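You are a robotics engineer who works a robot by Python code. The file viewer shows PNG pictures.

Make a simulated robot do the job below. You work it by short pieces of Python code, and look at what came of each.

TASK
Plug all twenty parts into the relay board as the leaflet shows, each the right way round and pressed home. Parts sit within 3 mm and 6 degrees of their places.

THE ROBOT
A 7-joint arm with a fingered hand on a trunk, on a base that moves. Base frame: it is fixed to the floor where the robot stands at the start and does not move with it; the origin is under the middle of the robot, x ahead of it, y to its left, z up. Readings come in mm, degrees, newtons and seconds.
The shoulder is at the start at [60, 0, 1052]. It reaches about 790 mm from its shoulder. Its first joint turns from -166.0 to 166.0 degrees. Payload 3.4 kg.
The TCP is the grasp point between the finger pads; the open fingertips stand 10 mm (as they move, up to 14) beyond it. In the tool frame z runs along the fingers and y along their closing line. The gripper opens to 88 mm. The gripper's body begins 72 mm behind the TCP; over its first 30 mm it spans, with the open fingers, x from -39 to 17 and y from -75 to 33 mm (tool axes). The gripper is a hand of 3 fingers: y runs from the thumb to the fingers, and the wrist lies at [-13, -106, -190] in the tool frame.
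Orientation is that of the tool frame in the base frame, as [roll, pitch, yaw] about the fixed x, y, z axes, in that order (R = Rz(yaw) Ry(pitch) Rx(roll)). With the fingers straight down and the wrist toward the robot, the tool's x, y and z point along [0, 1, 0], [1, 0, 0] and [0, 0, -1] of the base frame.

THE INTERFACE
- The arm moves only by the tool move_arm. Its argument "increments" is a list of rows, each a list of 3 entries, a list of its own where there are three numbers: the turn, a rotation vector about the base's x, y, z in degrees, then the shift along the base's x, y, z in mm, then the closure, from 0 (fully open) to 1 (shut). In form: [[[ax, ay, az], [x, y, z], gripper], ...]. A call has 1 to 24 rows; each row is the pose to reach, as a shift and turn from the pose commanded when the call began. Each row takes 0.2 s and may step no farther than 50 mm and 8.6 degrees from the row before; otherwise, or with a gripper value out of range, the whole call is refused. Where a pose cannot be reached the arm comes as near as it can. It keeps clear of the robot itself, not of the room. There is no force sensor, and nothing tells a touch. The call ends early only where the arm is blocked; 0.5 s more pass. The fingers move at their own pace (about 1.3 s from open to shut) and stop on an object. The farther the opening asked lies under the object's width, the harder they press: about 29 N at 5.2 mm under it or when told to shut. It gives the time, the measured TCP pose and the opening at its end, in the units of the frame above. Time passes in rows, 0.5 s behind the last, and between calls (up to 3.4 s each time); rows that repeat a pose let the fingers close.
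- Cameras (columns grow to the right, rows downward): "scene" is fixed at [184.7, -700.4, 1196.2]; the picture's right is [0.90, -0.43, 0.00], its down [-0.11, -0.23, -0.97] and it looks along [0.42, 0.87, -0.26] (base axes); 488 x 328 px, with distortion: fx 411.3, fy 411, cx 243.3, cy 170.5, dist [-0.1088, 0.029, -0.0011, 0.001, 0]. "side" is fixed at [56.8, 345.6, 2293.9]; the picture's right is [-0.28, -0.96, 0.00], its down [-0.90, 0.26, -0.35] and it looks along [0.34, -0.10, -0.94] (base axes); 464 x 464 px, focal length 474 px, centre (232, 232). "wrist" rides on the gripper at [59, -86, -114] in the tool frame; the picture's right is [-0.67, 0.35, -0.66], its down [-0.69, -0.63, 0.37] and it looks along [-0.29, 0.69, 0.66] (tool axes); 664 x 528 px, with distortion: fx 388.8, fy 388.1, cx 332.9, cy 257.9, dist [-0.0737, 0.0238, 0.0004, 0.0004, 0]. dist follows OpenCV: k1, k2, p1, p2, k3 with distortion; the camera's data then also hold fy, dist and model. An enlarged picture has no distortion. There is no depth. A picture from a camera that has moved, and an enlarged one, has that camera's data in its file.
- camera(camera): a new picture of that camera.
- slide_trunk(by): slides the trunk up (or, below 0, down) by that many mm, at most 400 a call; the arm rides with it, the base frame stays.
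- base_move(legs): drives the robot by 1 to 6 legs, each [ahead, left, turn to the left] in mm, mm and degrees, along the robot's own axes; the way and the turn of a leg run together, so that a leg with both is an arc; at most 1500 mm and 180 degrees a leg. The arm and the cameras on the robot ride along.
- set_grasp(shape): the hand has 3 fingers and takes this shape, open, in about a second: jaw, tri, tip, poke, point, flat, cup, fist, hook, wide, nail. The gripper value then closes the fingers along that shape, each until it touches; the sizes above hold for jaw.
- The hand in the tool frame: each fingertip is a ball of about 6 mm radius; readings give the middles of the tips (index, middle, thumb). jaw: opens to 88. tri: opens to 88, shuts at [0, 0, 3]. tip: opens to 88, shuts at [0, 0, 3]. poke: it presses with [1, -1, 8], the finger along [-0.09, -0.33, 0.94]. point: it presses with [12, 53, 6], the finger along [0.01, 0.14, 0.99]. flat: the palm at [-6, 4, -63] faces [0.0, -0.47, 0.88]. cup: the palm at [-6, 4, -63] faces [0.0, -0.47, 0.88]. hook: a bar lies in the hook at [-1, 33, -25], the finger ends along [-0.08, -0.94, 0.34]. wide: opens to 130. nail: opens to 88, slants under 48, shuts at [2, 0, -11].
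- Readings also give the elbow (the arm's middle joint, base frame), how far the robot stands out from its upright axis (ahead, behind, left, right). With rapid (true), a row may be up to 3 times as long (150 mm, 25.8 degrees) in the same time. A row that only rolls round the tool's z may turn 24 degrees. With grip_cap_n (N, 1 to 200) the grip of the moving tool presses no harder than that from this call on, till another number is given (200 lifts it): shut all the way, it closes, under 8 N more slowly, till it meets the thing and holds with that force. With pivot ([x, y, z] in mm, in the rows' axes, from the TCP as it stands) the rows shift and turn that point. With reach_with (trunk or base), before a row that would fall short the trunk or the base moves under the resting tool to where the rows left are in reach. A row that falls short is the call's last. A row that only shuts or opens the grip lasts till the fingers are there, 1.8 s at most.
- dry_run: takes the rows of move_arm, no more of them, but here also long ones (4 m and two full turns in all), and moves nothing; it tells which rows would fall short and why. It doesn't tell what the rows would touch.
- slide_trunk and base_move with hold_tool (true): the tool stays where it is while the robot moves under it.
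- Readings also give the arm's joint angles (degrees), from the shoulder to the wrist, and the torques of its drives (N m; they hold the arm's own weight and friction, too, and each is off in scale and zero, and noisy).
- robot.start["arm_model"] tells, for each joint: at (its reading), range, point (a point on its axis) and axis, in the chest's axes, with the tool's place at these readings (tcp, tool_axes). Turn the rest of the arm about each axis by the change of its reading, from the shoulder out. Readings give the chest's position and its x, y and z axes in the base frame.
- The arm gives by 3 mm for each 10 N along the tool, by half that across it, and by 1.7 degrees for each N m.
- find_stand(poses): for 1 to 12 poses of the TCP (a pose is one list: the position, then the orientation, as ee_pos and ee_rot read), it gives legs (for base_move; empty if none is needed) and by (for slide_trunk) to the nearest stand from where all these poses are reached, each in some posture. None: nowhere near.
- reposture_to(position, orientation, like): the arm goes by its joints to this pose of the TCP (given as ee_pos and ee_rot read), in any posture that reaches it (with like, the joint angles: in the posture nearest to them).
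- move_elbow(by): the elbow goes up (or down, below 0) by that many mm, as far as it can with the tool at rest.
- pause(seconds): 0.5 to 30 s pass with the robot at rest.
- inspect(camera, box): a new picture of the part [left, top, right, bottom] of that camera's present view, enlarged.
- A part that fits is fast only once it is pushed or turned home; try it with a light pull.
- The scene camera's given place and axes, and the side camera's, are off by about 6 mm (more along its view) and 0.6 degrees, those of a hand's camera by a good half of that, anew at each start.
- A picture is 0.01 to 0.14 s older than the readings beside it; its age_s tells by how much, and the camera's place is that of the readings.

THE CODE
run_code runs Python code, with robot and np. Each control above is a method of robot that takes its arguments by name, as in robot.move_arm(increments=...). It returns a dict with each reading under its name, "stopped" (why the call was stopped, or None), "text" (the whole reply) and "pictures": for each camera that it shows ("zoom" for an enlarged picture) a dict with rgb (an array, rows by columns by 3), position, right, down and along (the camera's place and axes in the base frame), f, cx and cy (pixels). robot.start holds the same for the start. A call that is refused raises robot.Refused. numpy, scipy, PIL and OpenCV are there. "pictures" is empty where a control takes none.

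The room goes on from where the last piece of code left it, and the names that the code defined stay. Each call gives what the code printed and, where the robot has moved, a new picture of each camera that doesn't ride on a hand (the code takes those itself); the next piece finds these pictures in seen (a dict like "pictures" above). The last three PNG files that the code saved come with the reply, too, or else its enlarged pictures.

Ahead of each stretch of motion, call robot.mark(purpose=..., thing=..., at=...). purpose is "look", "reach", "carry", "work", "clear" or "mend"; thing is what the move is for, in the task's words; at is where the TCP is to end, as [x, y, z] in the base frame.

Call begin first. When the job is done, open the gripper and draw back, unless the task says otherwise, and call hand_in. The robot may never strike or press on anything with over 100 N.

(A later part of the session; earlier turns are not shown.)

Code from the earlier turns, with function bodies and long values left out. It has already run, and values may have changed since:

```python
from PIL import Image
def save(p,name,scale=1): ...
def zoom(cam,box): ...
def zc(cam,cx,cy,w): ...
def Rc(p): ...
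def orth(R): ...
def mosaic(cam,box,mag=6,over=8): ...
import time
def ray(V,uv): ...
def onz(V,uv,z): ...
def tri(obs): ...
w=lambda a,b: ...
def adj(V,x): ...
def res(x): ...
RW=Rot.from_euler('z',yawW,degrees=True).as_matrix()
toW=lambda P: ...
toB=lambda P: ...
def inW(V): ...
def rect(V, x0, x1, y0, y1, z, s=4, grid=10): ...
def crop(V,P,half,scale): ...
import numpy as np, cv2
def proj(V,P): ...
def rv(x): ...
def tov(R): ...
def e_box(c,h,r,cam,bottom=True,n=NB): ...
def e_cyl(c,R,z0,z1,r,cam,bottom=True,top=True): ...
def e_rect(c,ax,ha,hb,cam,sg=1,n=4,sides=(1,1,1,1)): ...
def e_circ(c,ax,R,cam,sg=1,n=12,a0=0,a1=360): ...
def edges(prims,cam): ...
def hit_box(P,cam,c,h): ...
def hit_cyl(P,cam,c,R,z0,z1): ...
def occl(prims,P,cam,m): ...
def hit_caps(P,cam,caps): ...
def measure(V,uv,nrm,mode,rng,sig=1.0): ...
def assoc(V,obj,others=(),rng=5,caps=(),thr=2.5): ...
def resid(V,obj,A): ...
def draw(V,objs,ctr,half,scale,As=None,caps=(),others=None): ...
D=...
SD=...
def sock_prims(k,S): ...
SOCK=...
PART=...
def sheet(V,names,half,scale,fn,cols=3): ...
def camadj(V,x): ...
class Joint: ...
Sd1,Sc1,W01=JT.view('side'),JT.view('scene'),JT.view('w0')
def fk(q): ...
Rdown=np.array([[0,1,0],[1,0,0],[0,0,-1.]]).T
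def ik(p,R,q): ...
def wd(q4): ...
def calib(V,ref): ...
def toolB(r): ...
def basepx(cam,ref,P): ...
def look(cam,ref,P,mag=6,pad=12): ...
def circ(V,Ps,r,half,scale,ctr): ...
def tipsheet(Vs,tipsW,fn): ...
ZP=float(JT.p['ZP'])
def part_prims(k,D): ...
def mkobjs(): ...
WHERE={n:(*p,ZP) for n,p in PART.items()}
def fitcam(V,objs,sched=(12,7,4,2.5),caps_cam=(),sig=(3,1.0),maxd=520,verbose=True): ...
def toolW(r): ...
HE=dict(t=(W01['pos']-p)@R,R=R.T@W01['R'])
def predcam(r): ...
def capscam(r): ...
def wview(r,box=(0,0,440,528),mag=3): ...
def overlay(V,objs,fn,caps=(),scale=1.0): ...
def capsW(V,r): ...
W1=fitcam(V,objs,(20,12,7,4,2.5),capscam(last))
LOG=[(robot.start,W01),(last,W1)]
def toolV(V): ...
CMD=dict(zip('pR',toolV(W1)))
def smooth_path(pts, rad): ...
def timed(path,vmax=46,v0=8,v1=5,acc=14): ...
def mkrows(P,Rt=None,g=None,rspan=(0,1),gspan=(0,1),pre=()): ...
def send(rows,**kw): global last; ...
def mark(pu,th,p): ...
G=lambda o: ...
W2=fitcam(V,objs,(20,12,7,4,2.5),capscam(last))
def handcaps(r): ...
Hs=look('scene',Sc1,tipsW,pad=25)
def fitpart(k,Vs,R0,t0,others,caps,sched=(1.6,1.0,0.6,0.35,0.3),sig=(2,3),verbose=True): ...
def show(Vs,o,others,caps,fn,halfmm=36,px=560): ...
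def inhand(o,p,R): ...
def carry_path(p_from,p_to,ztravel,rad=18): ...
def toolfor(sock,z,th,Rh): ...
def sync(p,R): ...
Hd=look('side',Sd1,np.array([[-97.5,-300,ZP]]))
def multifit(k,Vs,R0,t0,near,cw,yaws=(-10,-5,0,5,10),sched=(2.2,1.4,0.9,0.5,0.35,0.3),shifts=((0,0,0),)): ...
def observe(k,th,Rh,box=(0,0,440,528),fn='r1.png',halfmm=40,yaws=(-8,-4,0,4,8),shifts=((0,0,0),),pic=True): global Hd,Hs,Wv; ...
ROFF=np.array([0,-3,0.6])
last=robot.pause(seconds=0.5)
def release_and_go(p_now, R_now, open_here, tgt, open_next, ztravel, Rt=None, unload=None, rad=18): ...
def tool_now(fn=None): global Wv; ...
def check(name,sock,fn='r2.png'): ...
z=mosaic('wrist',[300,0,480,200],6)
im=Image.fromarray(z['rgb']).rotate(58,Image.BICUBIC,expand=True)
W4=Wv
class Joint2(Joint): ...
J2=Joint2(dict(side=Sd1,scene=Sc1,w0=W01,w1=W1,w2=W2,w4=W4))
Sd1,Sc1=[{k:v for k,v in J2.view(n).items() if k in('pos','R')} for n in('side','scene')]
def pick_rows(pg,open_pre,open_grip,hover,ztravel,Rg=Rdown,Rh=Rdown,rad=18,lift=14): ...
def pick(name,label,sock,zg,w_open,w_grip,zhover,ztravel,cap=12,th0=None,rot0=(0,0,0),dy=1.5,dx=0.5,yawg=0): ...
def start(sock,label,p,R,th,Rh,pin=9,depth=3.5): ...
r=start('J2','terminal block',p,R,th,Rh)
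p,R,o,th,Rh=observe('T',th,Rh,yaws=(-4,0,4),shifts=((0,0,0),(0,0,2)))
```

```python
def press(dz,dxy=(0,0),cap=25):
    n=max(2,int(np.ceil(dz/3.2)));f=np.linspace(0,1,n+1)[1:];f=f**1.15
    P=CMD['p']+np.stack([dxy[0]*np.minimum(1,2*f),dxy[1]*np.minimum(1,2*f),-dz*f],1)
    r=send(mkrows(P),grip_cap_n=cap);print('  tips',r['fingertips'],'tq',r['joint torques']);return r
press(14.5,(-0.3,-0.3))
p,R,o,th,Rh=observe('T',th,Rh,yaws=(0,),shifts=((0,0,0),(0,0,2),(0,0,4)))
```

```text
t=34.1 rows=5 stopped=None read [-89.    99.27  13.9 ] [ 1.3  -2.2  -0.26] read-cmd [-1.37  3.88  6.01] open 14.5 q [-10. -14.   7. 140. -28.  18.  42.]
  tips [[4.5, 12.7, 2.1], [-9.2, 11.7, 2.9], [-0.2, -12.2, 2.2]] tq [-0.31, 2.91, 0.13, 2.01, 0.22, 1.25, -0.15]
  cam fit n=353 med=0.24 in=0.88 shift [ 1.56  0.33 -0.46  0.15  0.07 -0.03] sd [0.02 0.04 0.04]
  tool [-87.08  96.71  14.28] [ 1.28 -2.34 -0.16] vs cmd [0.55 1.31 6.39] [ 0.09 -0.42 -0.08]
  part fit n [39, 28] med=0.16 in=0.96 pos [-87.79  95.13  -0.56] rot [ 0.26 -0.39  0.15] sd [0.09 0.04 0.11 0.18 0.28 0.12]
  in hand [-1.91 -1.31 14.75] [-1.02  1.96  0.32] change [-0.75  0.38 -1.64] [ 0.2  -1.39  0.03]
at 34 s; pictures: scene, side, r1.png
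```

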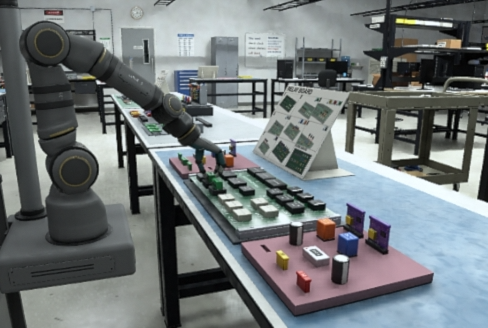

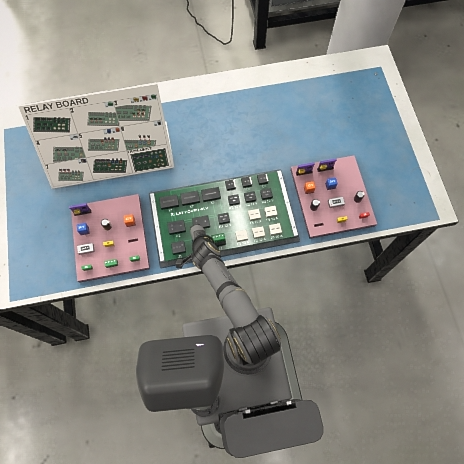

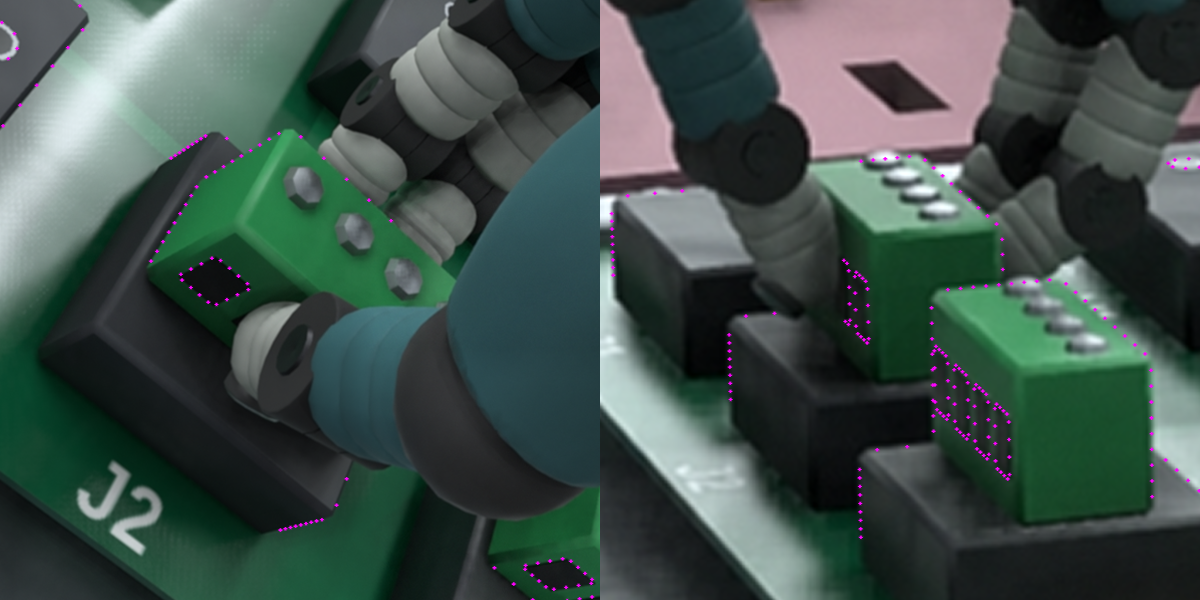

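```python
def row(p,R,g): return [[float(v) for v in RW@tov(R@CMD['R'].T)],[float(v) for v in RW@(np.asarray(p)-CMD['p'])],float(g)]
def letgo(name,sock,label,p_now,open_here):
    u=p_now-CMD['p'];u[2]-=0.3;p1=CMD['p']+u
    mark('clear',label+' in '+sock,p1)
    send([row(CMD['p']+u*0.6,CMD['R'],CMD['g']),row(p1,CMD['R'],CMD['g']),row(p1,CMD['R'],G(open_here))])
    WHERE[name]=(*SOCK[sock],-0.56);globals()['objs']=mkobjs()
def dry(rows):
    d=robot.dry_run(increments=rows)['text']
    if not d.startswith('every row'): print(d);raise Exception('reach')
def reach(name,label,zg,w_open,w_grip,ztravel,cap=12,dy=1.5,dx=0.5,Rg=Rdown,zstop=None):
    pg=np.array([PART[name][0]+dx,PART[name][1]+dy,ZP+zg if zstop is None else zstop])
    P=timed(carry_path(CMD['p'],pg,ztravel,16),v0=9,v1=4,acc=12);n=len(P);w=tov(Rg@CMD['R'].T);rows=[]
    for i,q in enumerate(P):
        f=float(np.clip((i-1)/max(1,n-5),0,1));rows.append(row(q,rv(w*f)@CMD['R'],CMD['g'] if i<2 else G(w_open)))
    if zstop is None: rows.append(row(pg,Rg,G(w_grip)))
    dry(rows);mark('reach',label,pg);send(rows,grip_cap_n=cap);print('  tips',last['fingertips'])
def carry(name,label,sock,th,rot0,zhover,ztravel,lift=13,off=(0,0,0)):
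    th=np.array(th,float);Rh=Rdown.T@rv(rot0);pt,Rt=toolfor(sock,zhover,th,Rh);pt=pt+off;pg=CMD['p'];Rg=CMD['R'];g=CMD['g']
    p1=pg+[0,0,lift];rows=[row(pg+[0,0,lift*0.35],Rg,g),row(p1,Rg,g)]
    P=timed(carry_path(p1,pt,ztravel,16),v0=14,v1=4);n=len(P);w=tov(Rt@Rg.T)
    rows+=[row(q,rv(w*float(np.clip(i/max(1,n-3),0,1)))@Rg,g) for i,q in enumerate(P)]
    dry(rows);mark('carry',label+' to '+sock,pt);send(rows);print('  tips',last['fingertips'])
    WHERE[name]=None;globals()['objs']=mkobjs();return th,Rh
letgo('T_L2','J2','terminal block',p,33)
reach('T_L1','terminal block for J1',17.5,34,10,50,dy=0.5)
check('T_L2','J2')
th,Rh=carry('T_L1','terminal block','J1',(-1.2,-1.2,16.8),(-1,1.8,0),13.5,55,off=(0,1.2,-0.5))
p,R,o,th,Rh=observe('T',th,Rh)
```

```text
t=35.9 rows=3 stopped=None read [-89.31  99.35  12.8 ] [ 1.1  -1.9  -0.25] read-cmd [-2.23  2.64 -1.18] open 33.1 q [-10. -14.   7. 140. -28.  19.  42.]
t=40.1 rows=13 stopped=None read [-97.22 379.49  -6.2 ] [-0.1   0.   -0.13] read-cmd [-0.22  3.99 -3.37] open 14.2 q [-33.  28.  31.  96. -59.  54.  93.]
  tips [[5.3, 12.1, 2.7], [-9.4, 13.0, 3.8], [0.2, -13.1, 2.0]]
  part fit n [83, 117] med=0.22 in=0.93 pos [-88.03  95.21  -0.42] rot [-0.14 -0.09 -0.08] sd [0.05 0.06 0.1  0.36 0.43 0.21]
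  T_L2 in J2: off [-0.03  0.21 -0.18] [-0.14 -0.09 -0.08]
t=42.9 rows=11 stopped=None read [-87.71 165.32  28.5 ] [ 1.   -1.7  -0.25] read-cmd [-0.38  3.22 -1.35] open 12.3 q [-10. -10.  20. 132. -33.  27.  57.]
  tips [[5.1, 11.8, 4.2], [-9.4, 13.0, 3.8], [-0.1, -13.4, 3.1]]
  cam fit n=257 med=0.22 in=0.91 shift [ 0.9  -0.42 -0.55  0.15  0.07  0.  ] sd [0.03 0.07 0.04]
  tool [-86.44 162.03  28.77] [ 1.01 -1.85 -0.18] vs cmd [ 0.89 -0.08 -1.08] [ 0.01 -0.05 -0.18]
  part fit n [42, 51] med=0.26 in=0.96 pos [-87.37 160.96  13.  ] rot [ 0.15 -0.52  1.27] sd [0.07 0.03 0.09 0.18 0.24 0.12]
  in hand [-1.35 -1.43 15.71] [-0.83  1.35  1.45] change [-0.15 -0.23 -1.09] [ 0.19 -0.44  1.45]
at 43 s; pictures: scene, side, r2.png, r1.png
```

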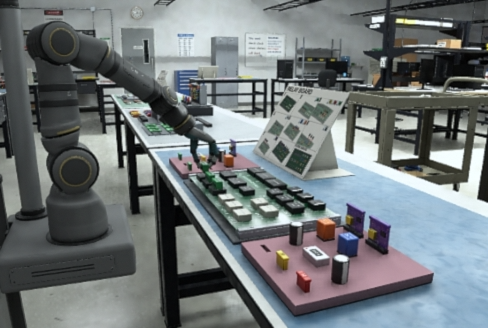

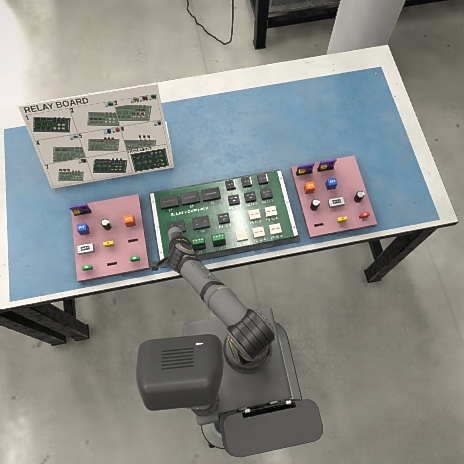

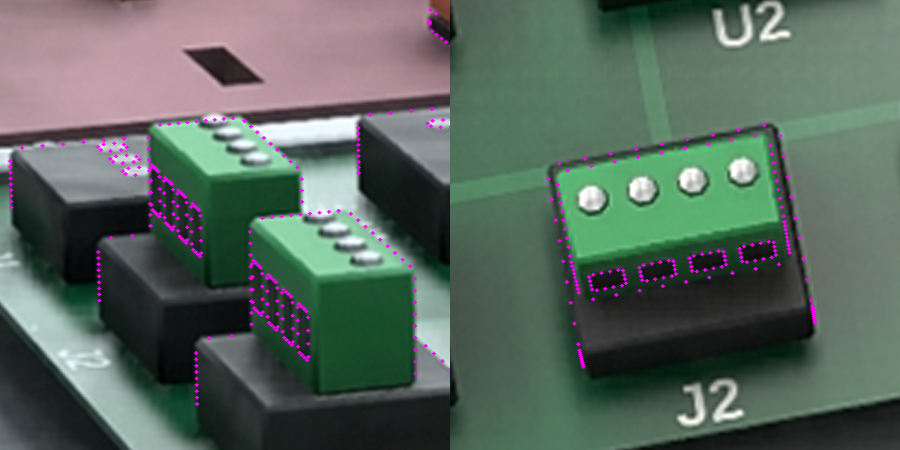

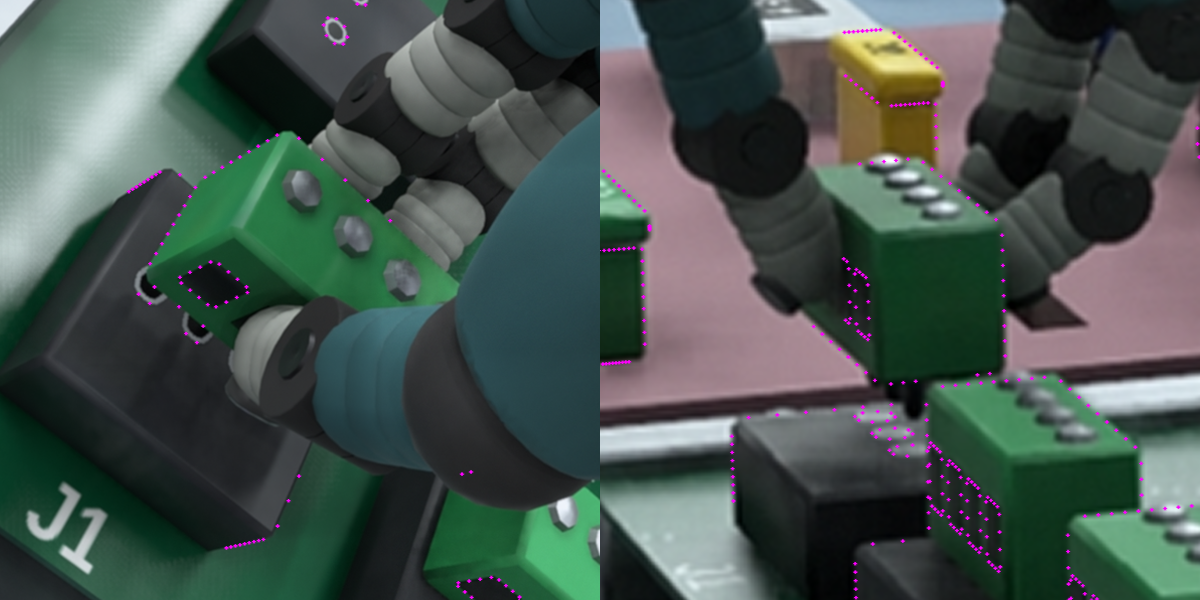

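```python
def entered(o,sock,pin,tol=0.9):
    tip=o[2]+o[1]@[0,0,-pin];e=tip[:2]-SOCK[sock];a=tov(o[1])
    ok=o[2][2]<pin-1.1 and np.abs(e).max()<tol and np.abs(a).max()<3.5;print('  tip off',e,'z',round(o[2][2],2),'rot',a,'OK' if ok else 'NOT IN');return ok
def insert(k,sock,label,pin=9,dz=14.5,depth=3.5,cap=25):
    global p,R,o,th,Rh
    start(sock,label,p,R,th,Rh,pin,depth)
    p,R,o,th,Rh=observe(k,th,Rh,yaws=(-4,0,4),shifts=((0,0,0),(0,0,2)),fn='r1.png')
    if not entered(o,sock,pin): return False
    e=(p-CMD['p'])[:2];top=o[1]@[0,0,th[2]+pin];dxy=np.clip(-e*0.5-top[:2]*0.5,-0.8,0.8)
    press(dz,dxy,cap)
    p,R,o,th,Rh=observe(k,th,Rh,yaws=(0,),shifts=((0,0,0),(0,0,2),(0,0,4)),fn='r3.png');return o[2][2]<-0.15
print(insert('T','J1','terminal block'))
```

```text
t=44.2 rows=5 stopped=None read [-88.3  165.27  22.2 ] [ 1.18 -1.31 -1.34] read-cmd [-1.4   4.18  0.94] open 13.1 q [ -9.  -9.  21. 132. -35.  27.  60.]
  cam fit n=245 med=0.24 in=0.92 shift [ 0.7  -0.06  0.26  0.17  0.1  -0.03] sd [0.03 0.06 0.04]
  tool [-87.16 162.28  23.36] [ 1.15 -1.49 -1.25] vs cmd [-0.25  1.19  2.1 ] [ 0.32 -0.15  0.2 ]
  part fit n [44, 48] med=0.28 in=0.92 pos [-88.27 160.97   8.22] rot [ 0.6  -0.52 -0.52] sd [0.08 0.04 0.1  0.17 0.22 0.12]
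  in hand [-1.65 -1.47 15.08] [-0.55  0.97  0.73] change [-0.29 -0.04 -0.63] [ 0.28 -0.38 -0.72]
  tip off [-0.19  1.06] z 8.22 rot [ 0.6  -0.52 -0.52] NOT IN
False
at 44 s; pictures: scene, side, r1.png
```

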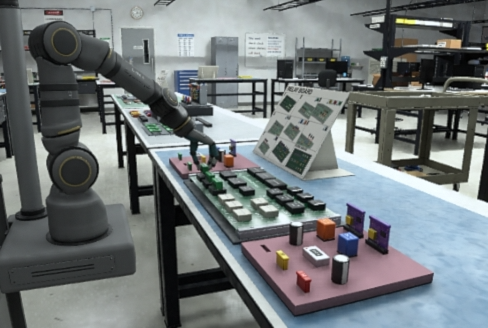

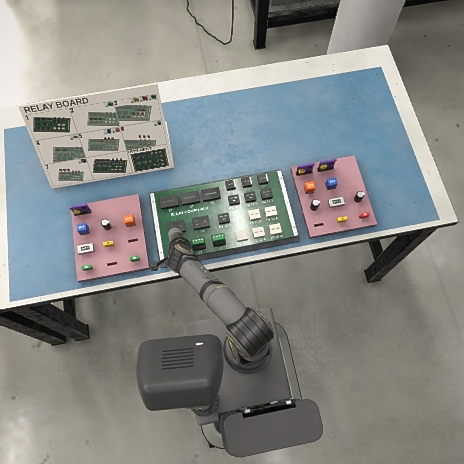

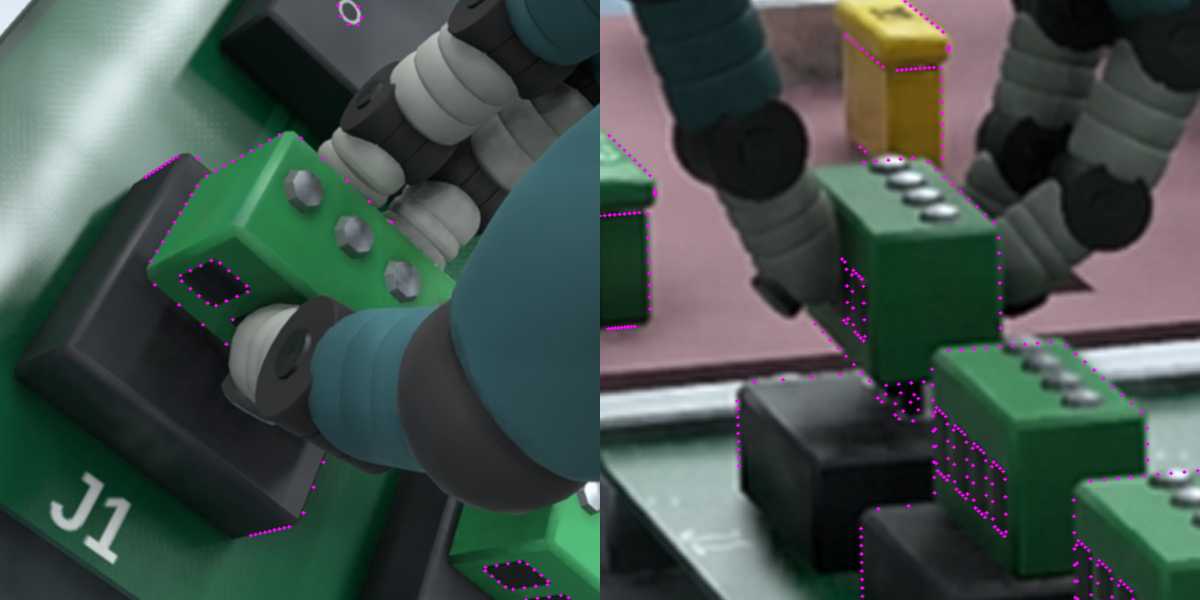

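```python
def nudge(sock,label,pin=9,gain=1.25):
    tip=o[2]+o[1]@[0,0,-pin];e=np.r_[tip[:2]-SOCK[sock],0];a=tov(o[1]);up=np.array([0,0,max(0.5,(p-CMD['p'])[2]-0.3)])
    c=CMD['p']-gain*e;Rt=rv([0,0,-a[2] if abs(a[2])>1.2 else 0])@CMD['R']
    mark('work',label+' into '+sock,c-[0,0,6])
    return send(mkrows(np.array([CMD['p']-0.5*gain*e+up,c+up,c+up*0.4,c-[0,0,0.3]]),Rt,rspan=(0,0.5)))
nudge('J1','terminal block')
p,R,o,th,Rh=observe('T',th,Rh,yaws=(-4,0,4),shifts=((0,0,0),(0,0,2)));entered(o,'J1',9)
```

```text
t=45.5 rows=4 stopped=None read [-87.96 163.59  22.3 ] [ 1.18 -1.31 -1.34] read-cmd [-1.29  3.84  1.34] open 13.7 q [ -9.  -9.  21. 132. -35.  27.  60.]
  cam fit n=241 med=0.23 in=0.91 shift [ 0.51  0.42 -0.75  0.19  0.09 -0.04] sd [0.03 0.06 0.04]
  tool [-86.99 161.14  22.44] [ 1.17 -1.49 -1.23] vs cmd [-0.32  1.38  1.48] [ 0.33 -0.15  0.22]
  part fit n [44, 47] med=0.27 in=0.91 pos [-88.25 160.24   7.47] rot [ 1.91 -0.49 -0.18] sd [0.08 0.04 0.1  0.18 0.22 0.12]
  in hand [-1.24 -1.63 14.91] [0.75 1.02 1.04] change [ 0.41 -0.16 -0.17] [1.31 0.06 0.29]
  tip off [-0.18  0.54] z 7.47 rot [ 1.91 -0.49 -0.18] OK
at 46 s; pictures: scene, side, r1.png
```

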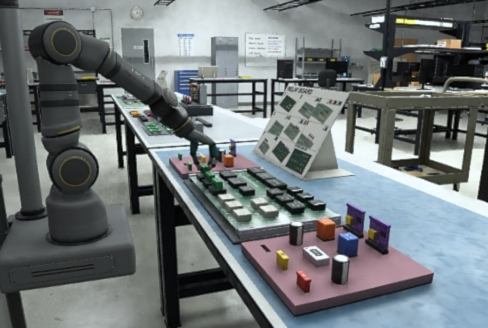

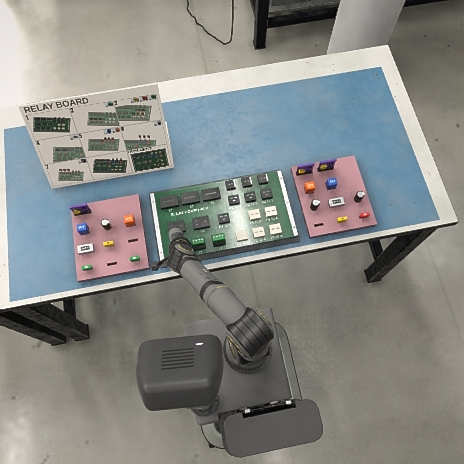

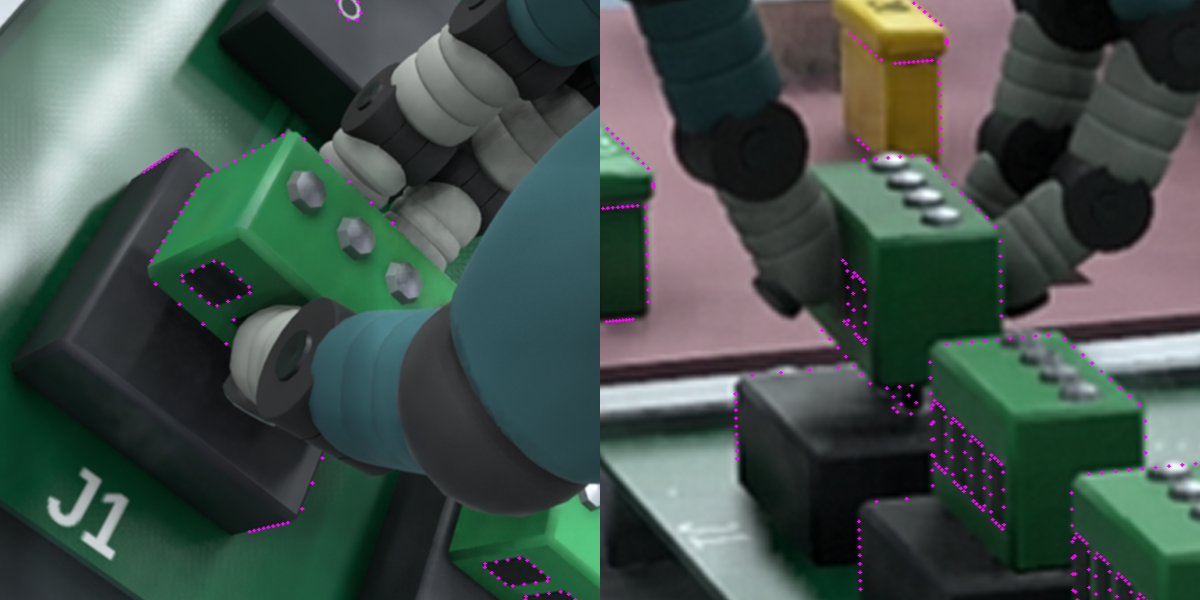

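```python
press(14.2,(0,0))
p,R,o,th,Rh=observe('T',th,Rh,yaws=(0,),shifts=((0,0,0),(0,0,2),(0,0,4)))
```

```text
t=47.1 rows=5 stopped=None read [-88.   164.09  12.3 ] [ 1.38 -1.51 -1.25] read-cmd [-1.33  4.33  5.54] open 13.8 q [ -8.  -8.  22. 133. -39.  25.  64.]
  tips [[5.1, 12.0, 3.2], [-9.1, 12.2, 2.0], [-0.8, -12.8, 2.2]] tq [0.19, 1.53, -0.09, 0.68, 0.24, 0.41, -0.1]
  cam fit n=231 med=0.25 in=0.93 shift [ 0.68  0.69 -0.13  0.09  0.25 -0.06] sd [0.03 0.06 0.04]
  tool [-86.9  161.44  13.27] [ 1.22 -1.73 -1.25] vs cmd [-0.23  1.68  6.51] [ 0.37 -0.39  0.2 ]
  part fit n [38, 29] med=0.25 in=0.91 pos [-88.04 160.1   -0.42] rot [ 0.21 -0.58  0.18] sd [0.1  0.05 0.12 0.22 0.32 0.14]
  in hand [-1.66 -1.51 13.62] [-1.    1.15  1.43] change [-0.42  0.11 -1.29] [-1.74  0.12  0.41]
at 47 s; pictures: scene, side, r1.png
```

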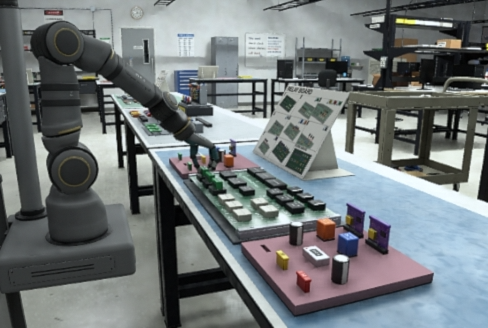

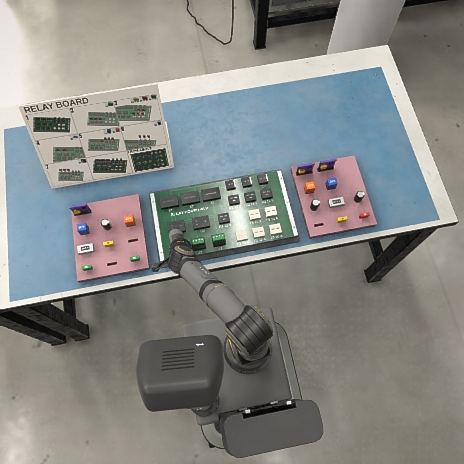

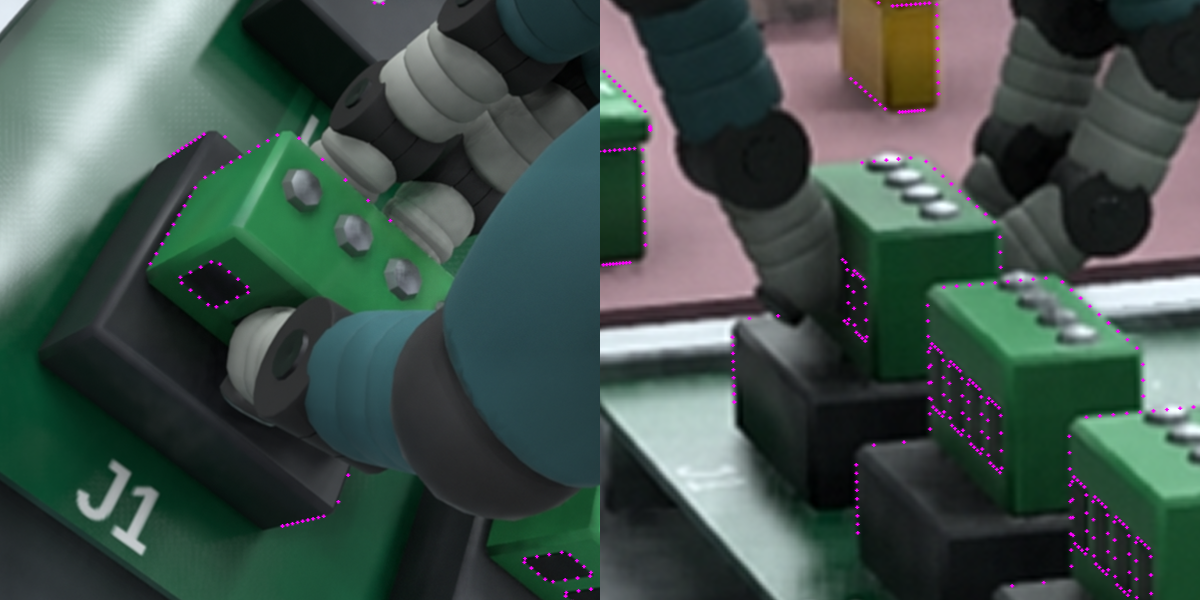

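```python
letgo('T_L1','J1','terminal block',p,33)
reach('F30a','30 A fuse for F1',17.5,27,1,46,dy=0.5)
check('T_L1','J1')
th,Rh=carry('F30a','30 A fuse','F1',(-1.2,-1.0,16.0),(-0.5,1,0),15,63,off=(0,1.2,-0.5))
p,R,o,th,Rh=observe('F',th,Rh)
```

```text
t=48.9 rows=3 stopped=None read [-87.08 163.87  12.5 ] [ 1.08 -1.21 -1.44] read-cmd [-0.18  2.43 -0.47] open 32.2 q [ -8.  -8.  22. 133. -38.  26.  64.]
t=53.0 rows=10 stopped=None read [-97.64 303.18  -4.3 ] [-0.1   0.2  -0.13] read-cmd [-0.64  2.68 -1.47] open 4.7 q [-22.  14.  32. 113. -56.  45.  90.]
  tips [[6.6, 6.1, 4.5], [-9.7, 6.9, 2.2], [-0.1, -9.0, 1.2]]
  part fit n [76, 118] med=0.27 in=0.91 pos [-87.87 160.11  -0.44] rot [ 0.17 -0.58  0.17] sd [0.06 0.06 0.11 0.38 0.41 0.23]
  T_L1 in J1: off [ 0.13  0.11 -0.2 ] [ 0.17 -0.58  0.17]
t=56.2 rows=14 stopped=None read [-88.46 -39.08  30.5 ] [ 0.5  -0.8  -0.03] read-cmd [-1.18  3.66 -0.02] open 5.0 q [-20. -20. -31. 138.  -4.  22.  -9.]
  tips [[6.3, 6.1, 2.8], [-8.7, 6.0, 3.3], [0.8, -9.9, 2.4]]
  cam fit n=641 med=0.36 in=0.84 shift [ 0.59  0.18  0.87  0.09 -0.03 -0.08] sd [0.02 0.03 0.03]
  tool [-87.73 -41.74  32.  ] [ 0.49 -0.81  0.08] vs cmd [-0.45  1.    1.47] [-0.01  0.19  0.09]
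  part fit n [32, 50] med=0.31 in=0.84 pos [-91.52 -41.03  16.9 ] rot [6.28 0.36 4.49] sd [0.05 0.03 0.06 0.17 0.24 0.26]
  in hand [ 0.58 -4.01 15.05] [5.82 1.18 4.36] change [ 1.78 -3.01 -0.95] [6.36 0.2  4.3 ]
at 56 s; pictures: scene, side, r2.png, r1.png
```

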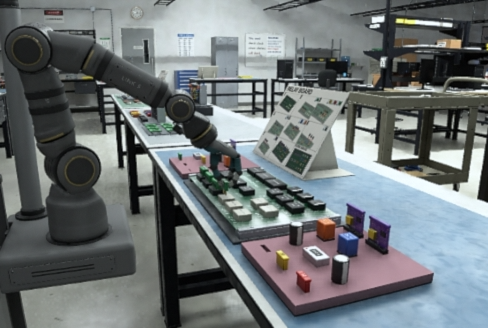

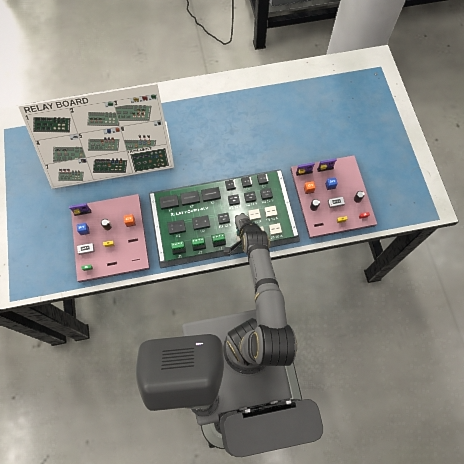

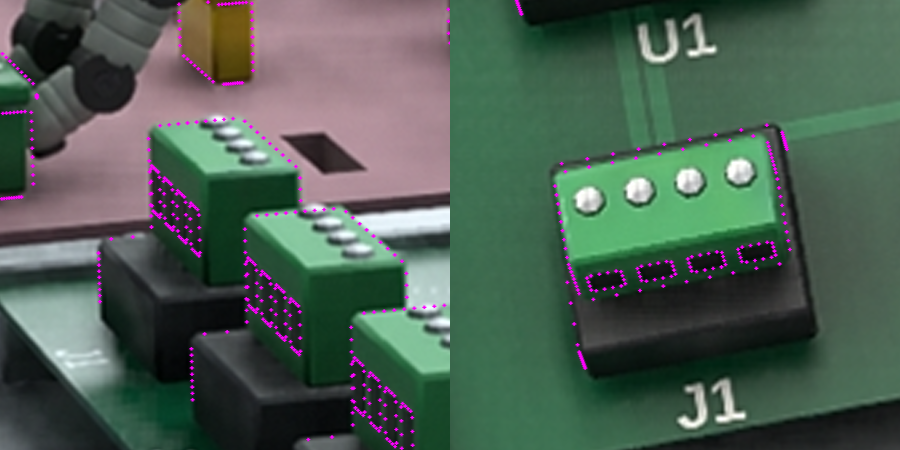

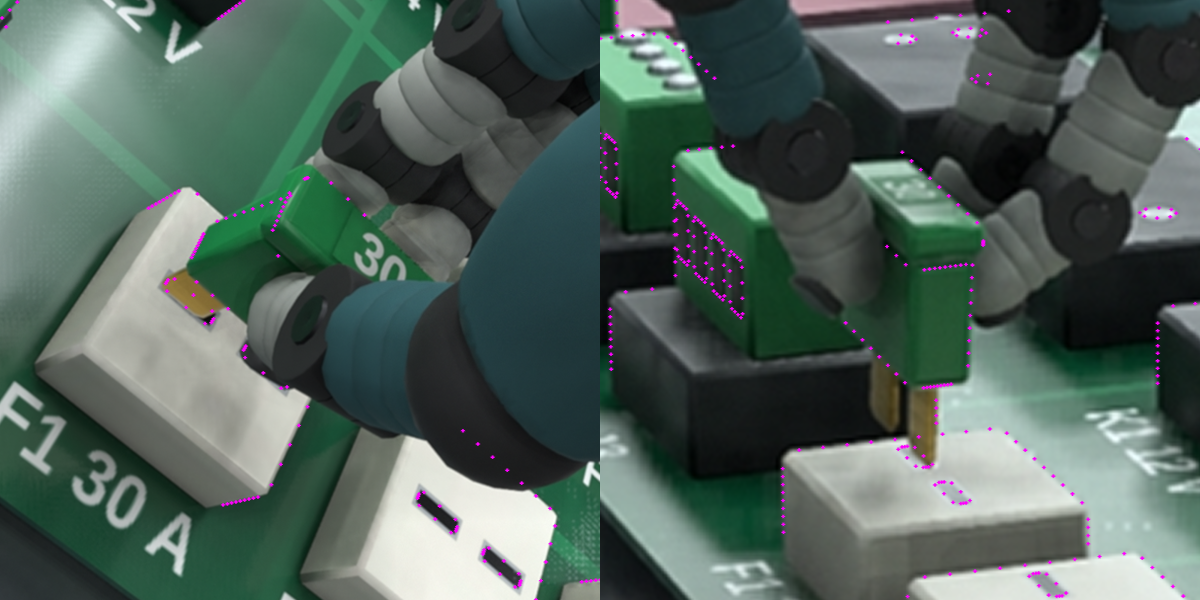

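```python
_pp2=part_prims
PINS=dict(F=11.)
def part_prims(k,D,held=False):
    pr=_pp2(k,D)
    if HELD[0] and k=='F': pr=pr+[('box',(0,y,-PINS['F']/2+0.5),(0.6,4.0,PINS['F']/2+0.5),0.3) for y in(8,-8)]
    return pr
HELD=[False]
_mk=mkobjs
def mkobjs():
    HELD[0]=False;o=_mk();HELD[0]=True;return o
objs=mkobjs()
cw=capsW(Wv,last);near=list(objs.values())
Wz=look('wrist',Wv,np.array([o[2]+[0,0,5]]),pad=70)
o2=(part_prims('F',D),o[1],o[2]);show([Wz,Hs],o2,near,cw,'r1.png',28,900)
```

```text
at 56 s; pictures: r1.png
```

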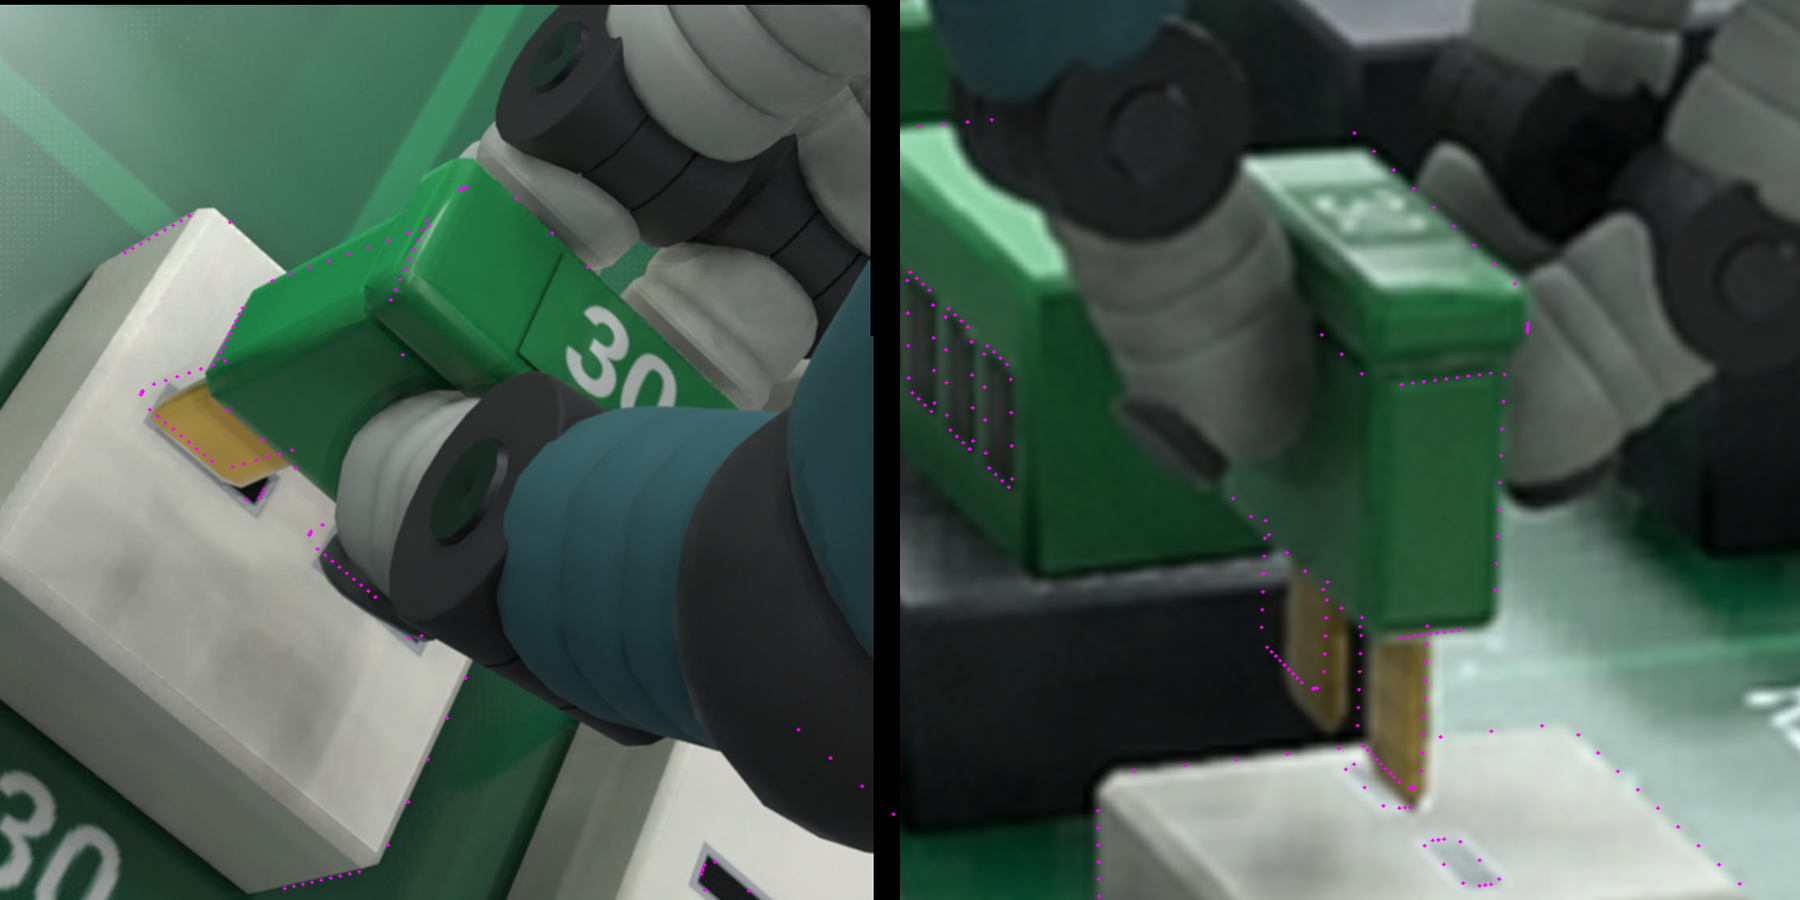

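```python
rng_=np.random.default_rng(0)
def score(k,Vs,o,near,cw):
    s=0
    for V in Vs:
        ppm=V['f']/((o[2]-V['pos'])@V['R'][:,2]);A=assoc(V,o,near,2.5,cw,thr=2.0)
        if A is not None: r=resid(V,o,A)/A['w'];s+=(np.sqrt(A['w'])*np.exp(-0.5*(r/0.8)**2)).sum()
    return s
def multifit(k,Vs,R0,t0,near,cw,yaws=None,sched=(1.6,1.0,0.6,0.35),shifts=((0,0,0),),n=24,sp=1.0,sr=3.0):
    res=[];c=np.array([0,0,D[k+'_z']*0.6])
    for i in range(n):
        a=rng_.normal(0,1,3)*[sr*0.8,sr*0.6,sr*1.2]*(i>=len(shifts));s=rng_.normal(0,sp,3)*(i>=len(shifts))+shifts[i%len(shifts)];Rr=rv(a)@R0
        try: o,q=fitpart(k,Vs,Rr,t0+s+R0@c-Rr@c,near,cw,sched,verbose=False)
        except Exception as e: continue
        res.append((score(k,Vs,o,near,cw),o))
    res.sort(key=lambda z:-z[0]);print('  scores',np.round([z[0] for z in res[:8]]))
    return fitpart(k,Vs,res[0][1][1],res[0][1][2],near,cw,(0.5,0.35,0.3))
t=time.time();near=[q for q in objs.values() if np.linalg.norm(q[2]-p)<130]
o,q=multifit('F',[Wv,Hs],R@Rdown.T,p+R@np.array([-1,-2.5,15.5]),near,cw);th,Rh=inhand(o,p,R);print(th,tov(Rdown@Rh),time.time()-t);show([Wz,Hs],o,near,cw,'r1.png',28,900)
```

```text
scores [122. 122. 121. 121. 121. 121. 121. 121.]
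  part fit n [58, 107] med=0.35 in=0.85 pos [-90.92 -42.12  15.68] rot [0.27 2.3  0.29] sd [0.04 0.03 0.05 0.1  0.12 0.19]
[-0.52 -3.43 16.26] [-0.22  3.11  0.19] 3.3152952194213867
at 56 s; pictures: r1.png
```

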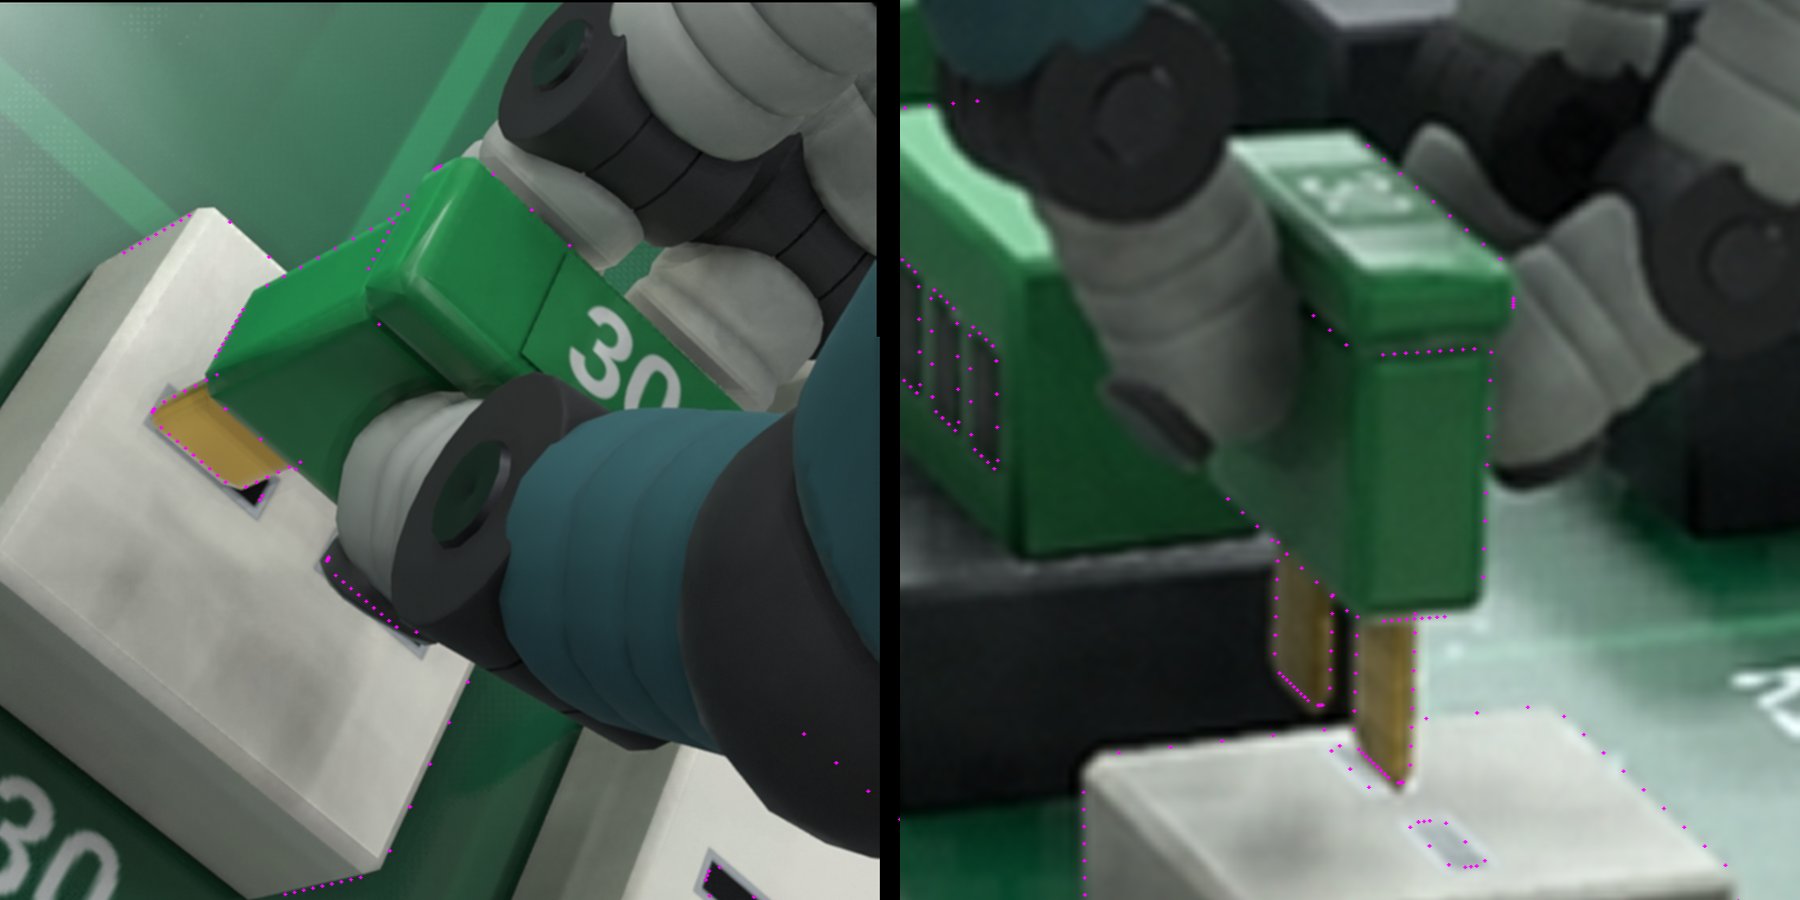

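```python
def observe(k,th,Rh,box=(0,0,440,528),fn='r1.png',halfmm=34,yaws=None,shifts=((0,0,0),),pic=True,n=24,sp=1.0):
    global Wv,Hs,Hd
    V=wview(last,box);p,R=toolV(V)
    cc=capscam(last);ctr=(th+Rh@[0,0,D[k+'_z']/2]-HE['t'])@HE['R'];ey=HE['R'].T@Rh@[0,1,0]
    hy,rr={'T':(12,17),'F':(8,17),'U':(15,18),'K':(4,25),'C':(0,25),'X':(10,36)}[k]
    V['pos']=V['pos']+ROFF
    Wv=fitcam(V,objs,(20,12,7,4,2.5),cc+[(ctr-hy*ey,ctr+hy*ey,rr,rr)],verbose=False);LOG.append((last,{q:v for q,v in Wv.items() if q not in('g','rgb')}))
    p,R=toolV(Wv);print('  tool',p,tov(R@Rdown.T),'vs cmd',p-CMD['p'],tov(R@CMD['R'].T),'q %.2f'%Wv['q'],'vs read',p-toolW(last)[0])
    t0=p+R@th;Hs=look('scene',Sc1,np.array([t0+[-20,-20,-22],t0+[20,20,D[k+'_z']+5],t0+[20,-30,0],t0+[-20,30,0]]),pad=4)
    cw=capsW(Wv,last);near=[q for q in objs.values() if np.linalg.norm(q[2]-t0)<200];Vs=[Wv,Hs]
    o,_=multifit(k,Vs,R@Rh,t0,near,cw,shifts=shifts,n=n,sp=sp);th2,Rh2=inhand(o,p,R);print('  in hand',th2,tov(Rdown@Rh2),'change',th2-th,tov(Rdown@Rh2@Rh.T@Rdown.T))
    if pic: show(Vs,o,near,cw,fn,halfmm if k!='X' else 48,560)
    return p,R,o,th2,Rh2
ROFF=np.array([0.8,-3,0.6])
start('F1','30 A fuse',p,R,th,Rh,11,3.5)
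p,R,o,th,Rh=observe('F',th,Rh,shifts=((0,0,0),(0,0,2)));entered(o,'F1',11)
```

```text
t=57.8 rows=6 stopped=None read [-85.3  -43.13  23.6 ] [ 0.08 -3.3  -0.53] read-cmd [ 0.15  1.42 -0.33] open 4.9 q [-20. -20. -32. 140.  -4.  18. -10.]
  tool [-84.99 -44.91  24.79] [ 0.11 -3.37 -0.46] vs cmd [ 0.47 -0.36  0.86] [-0.1  -0.26 -0.28] q 0.85 vs read [ 0.32 -1.78  1.19]
  scores [86. 86. 86. 86. 86. 86. 86. 86.]
  part fit n [42, 72] med=0.28 in=0.90 pos [-87.79 -45.29   8.86] rot [-0.34  0.74 -0.24] sd [0.05 0.03 0.06 0.12 0.17 0.23]
  in hand [-0.44 -3.73 15.74] [-0.46  4.12  0.23] change [ 0.08 -0.3  -0.53] [-0.25  1.    0.04]
  tip off [ 0.07 -0.36] z 8.86 rot [-0.34  0.74 -0.24] OK
at 58 s; pictures: scene, side, r1.png
```

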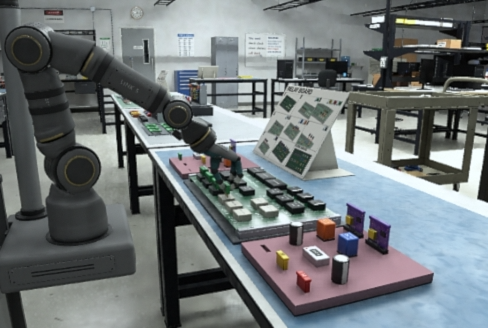

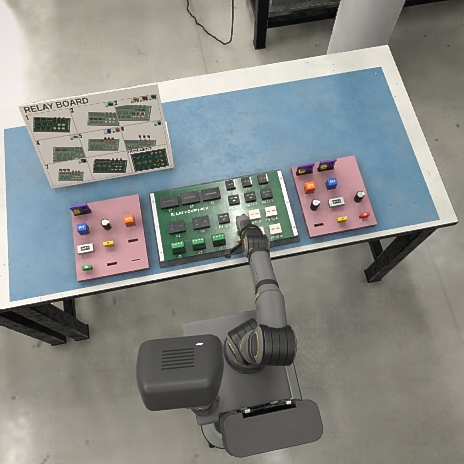

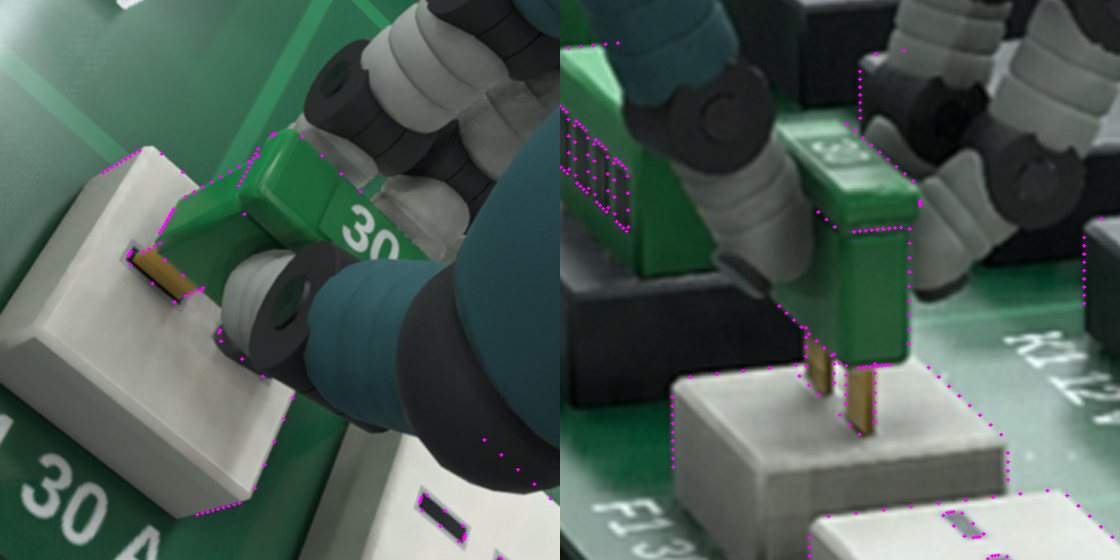

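```python
press(15.5,(-0.3,0.2))
p,R,o,th,Rh=observe('F',th,Rh,shifts=((0,0,0),(0,0,2),(0,0,4)))
```

```text
t=59.1 rows=5 stopped=None read [-85.96 -42.48  14.6 ] [ 0.08 -3.7  -0.53] read-cmd [-0.2   1.87  6.17] open 3.7 q [-21. -18. -34. 141.  -3.  15. -11.]
  tips [[5.2, 5.0, 3.7], [-6.7, 5.3, 3.1], [0.8, -9.9, 2.4]] tq [0.18, 2.87, -1.0, 1.29, -0.19, 1.26, -0.26]
  tool [-84.91 -44.46  14.43] [ 0.1  -3.66 -0.44] vs cmd [ 0.85 -0.11  6.  ] [-0.11 -0.54 -0.25] q 0.85 vs read [ 1.05 -1.98 -0.17]
  scores [53. 50. 50. 50. 47. 46. 46. 45.]
  part fit n [37, 45] med=0.33 in=0.84 pos [-88.27 -44.57   0.81] rot [-0.5  -0.92  2.18] sd [0.06 0.04 0.08 0.15 0.34 0.33]
  in hand [-0.16 -4.22 13.37] [-0.53  2.74  2.63] change [ 0.28 -0.49 -2.37] [ 0.02 -1.36  2.41]
at 59 s; pictures: scene, side, r1.png
```

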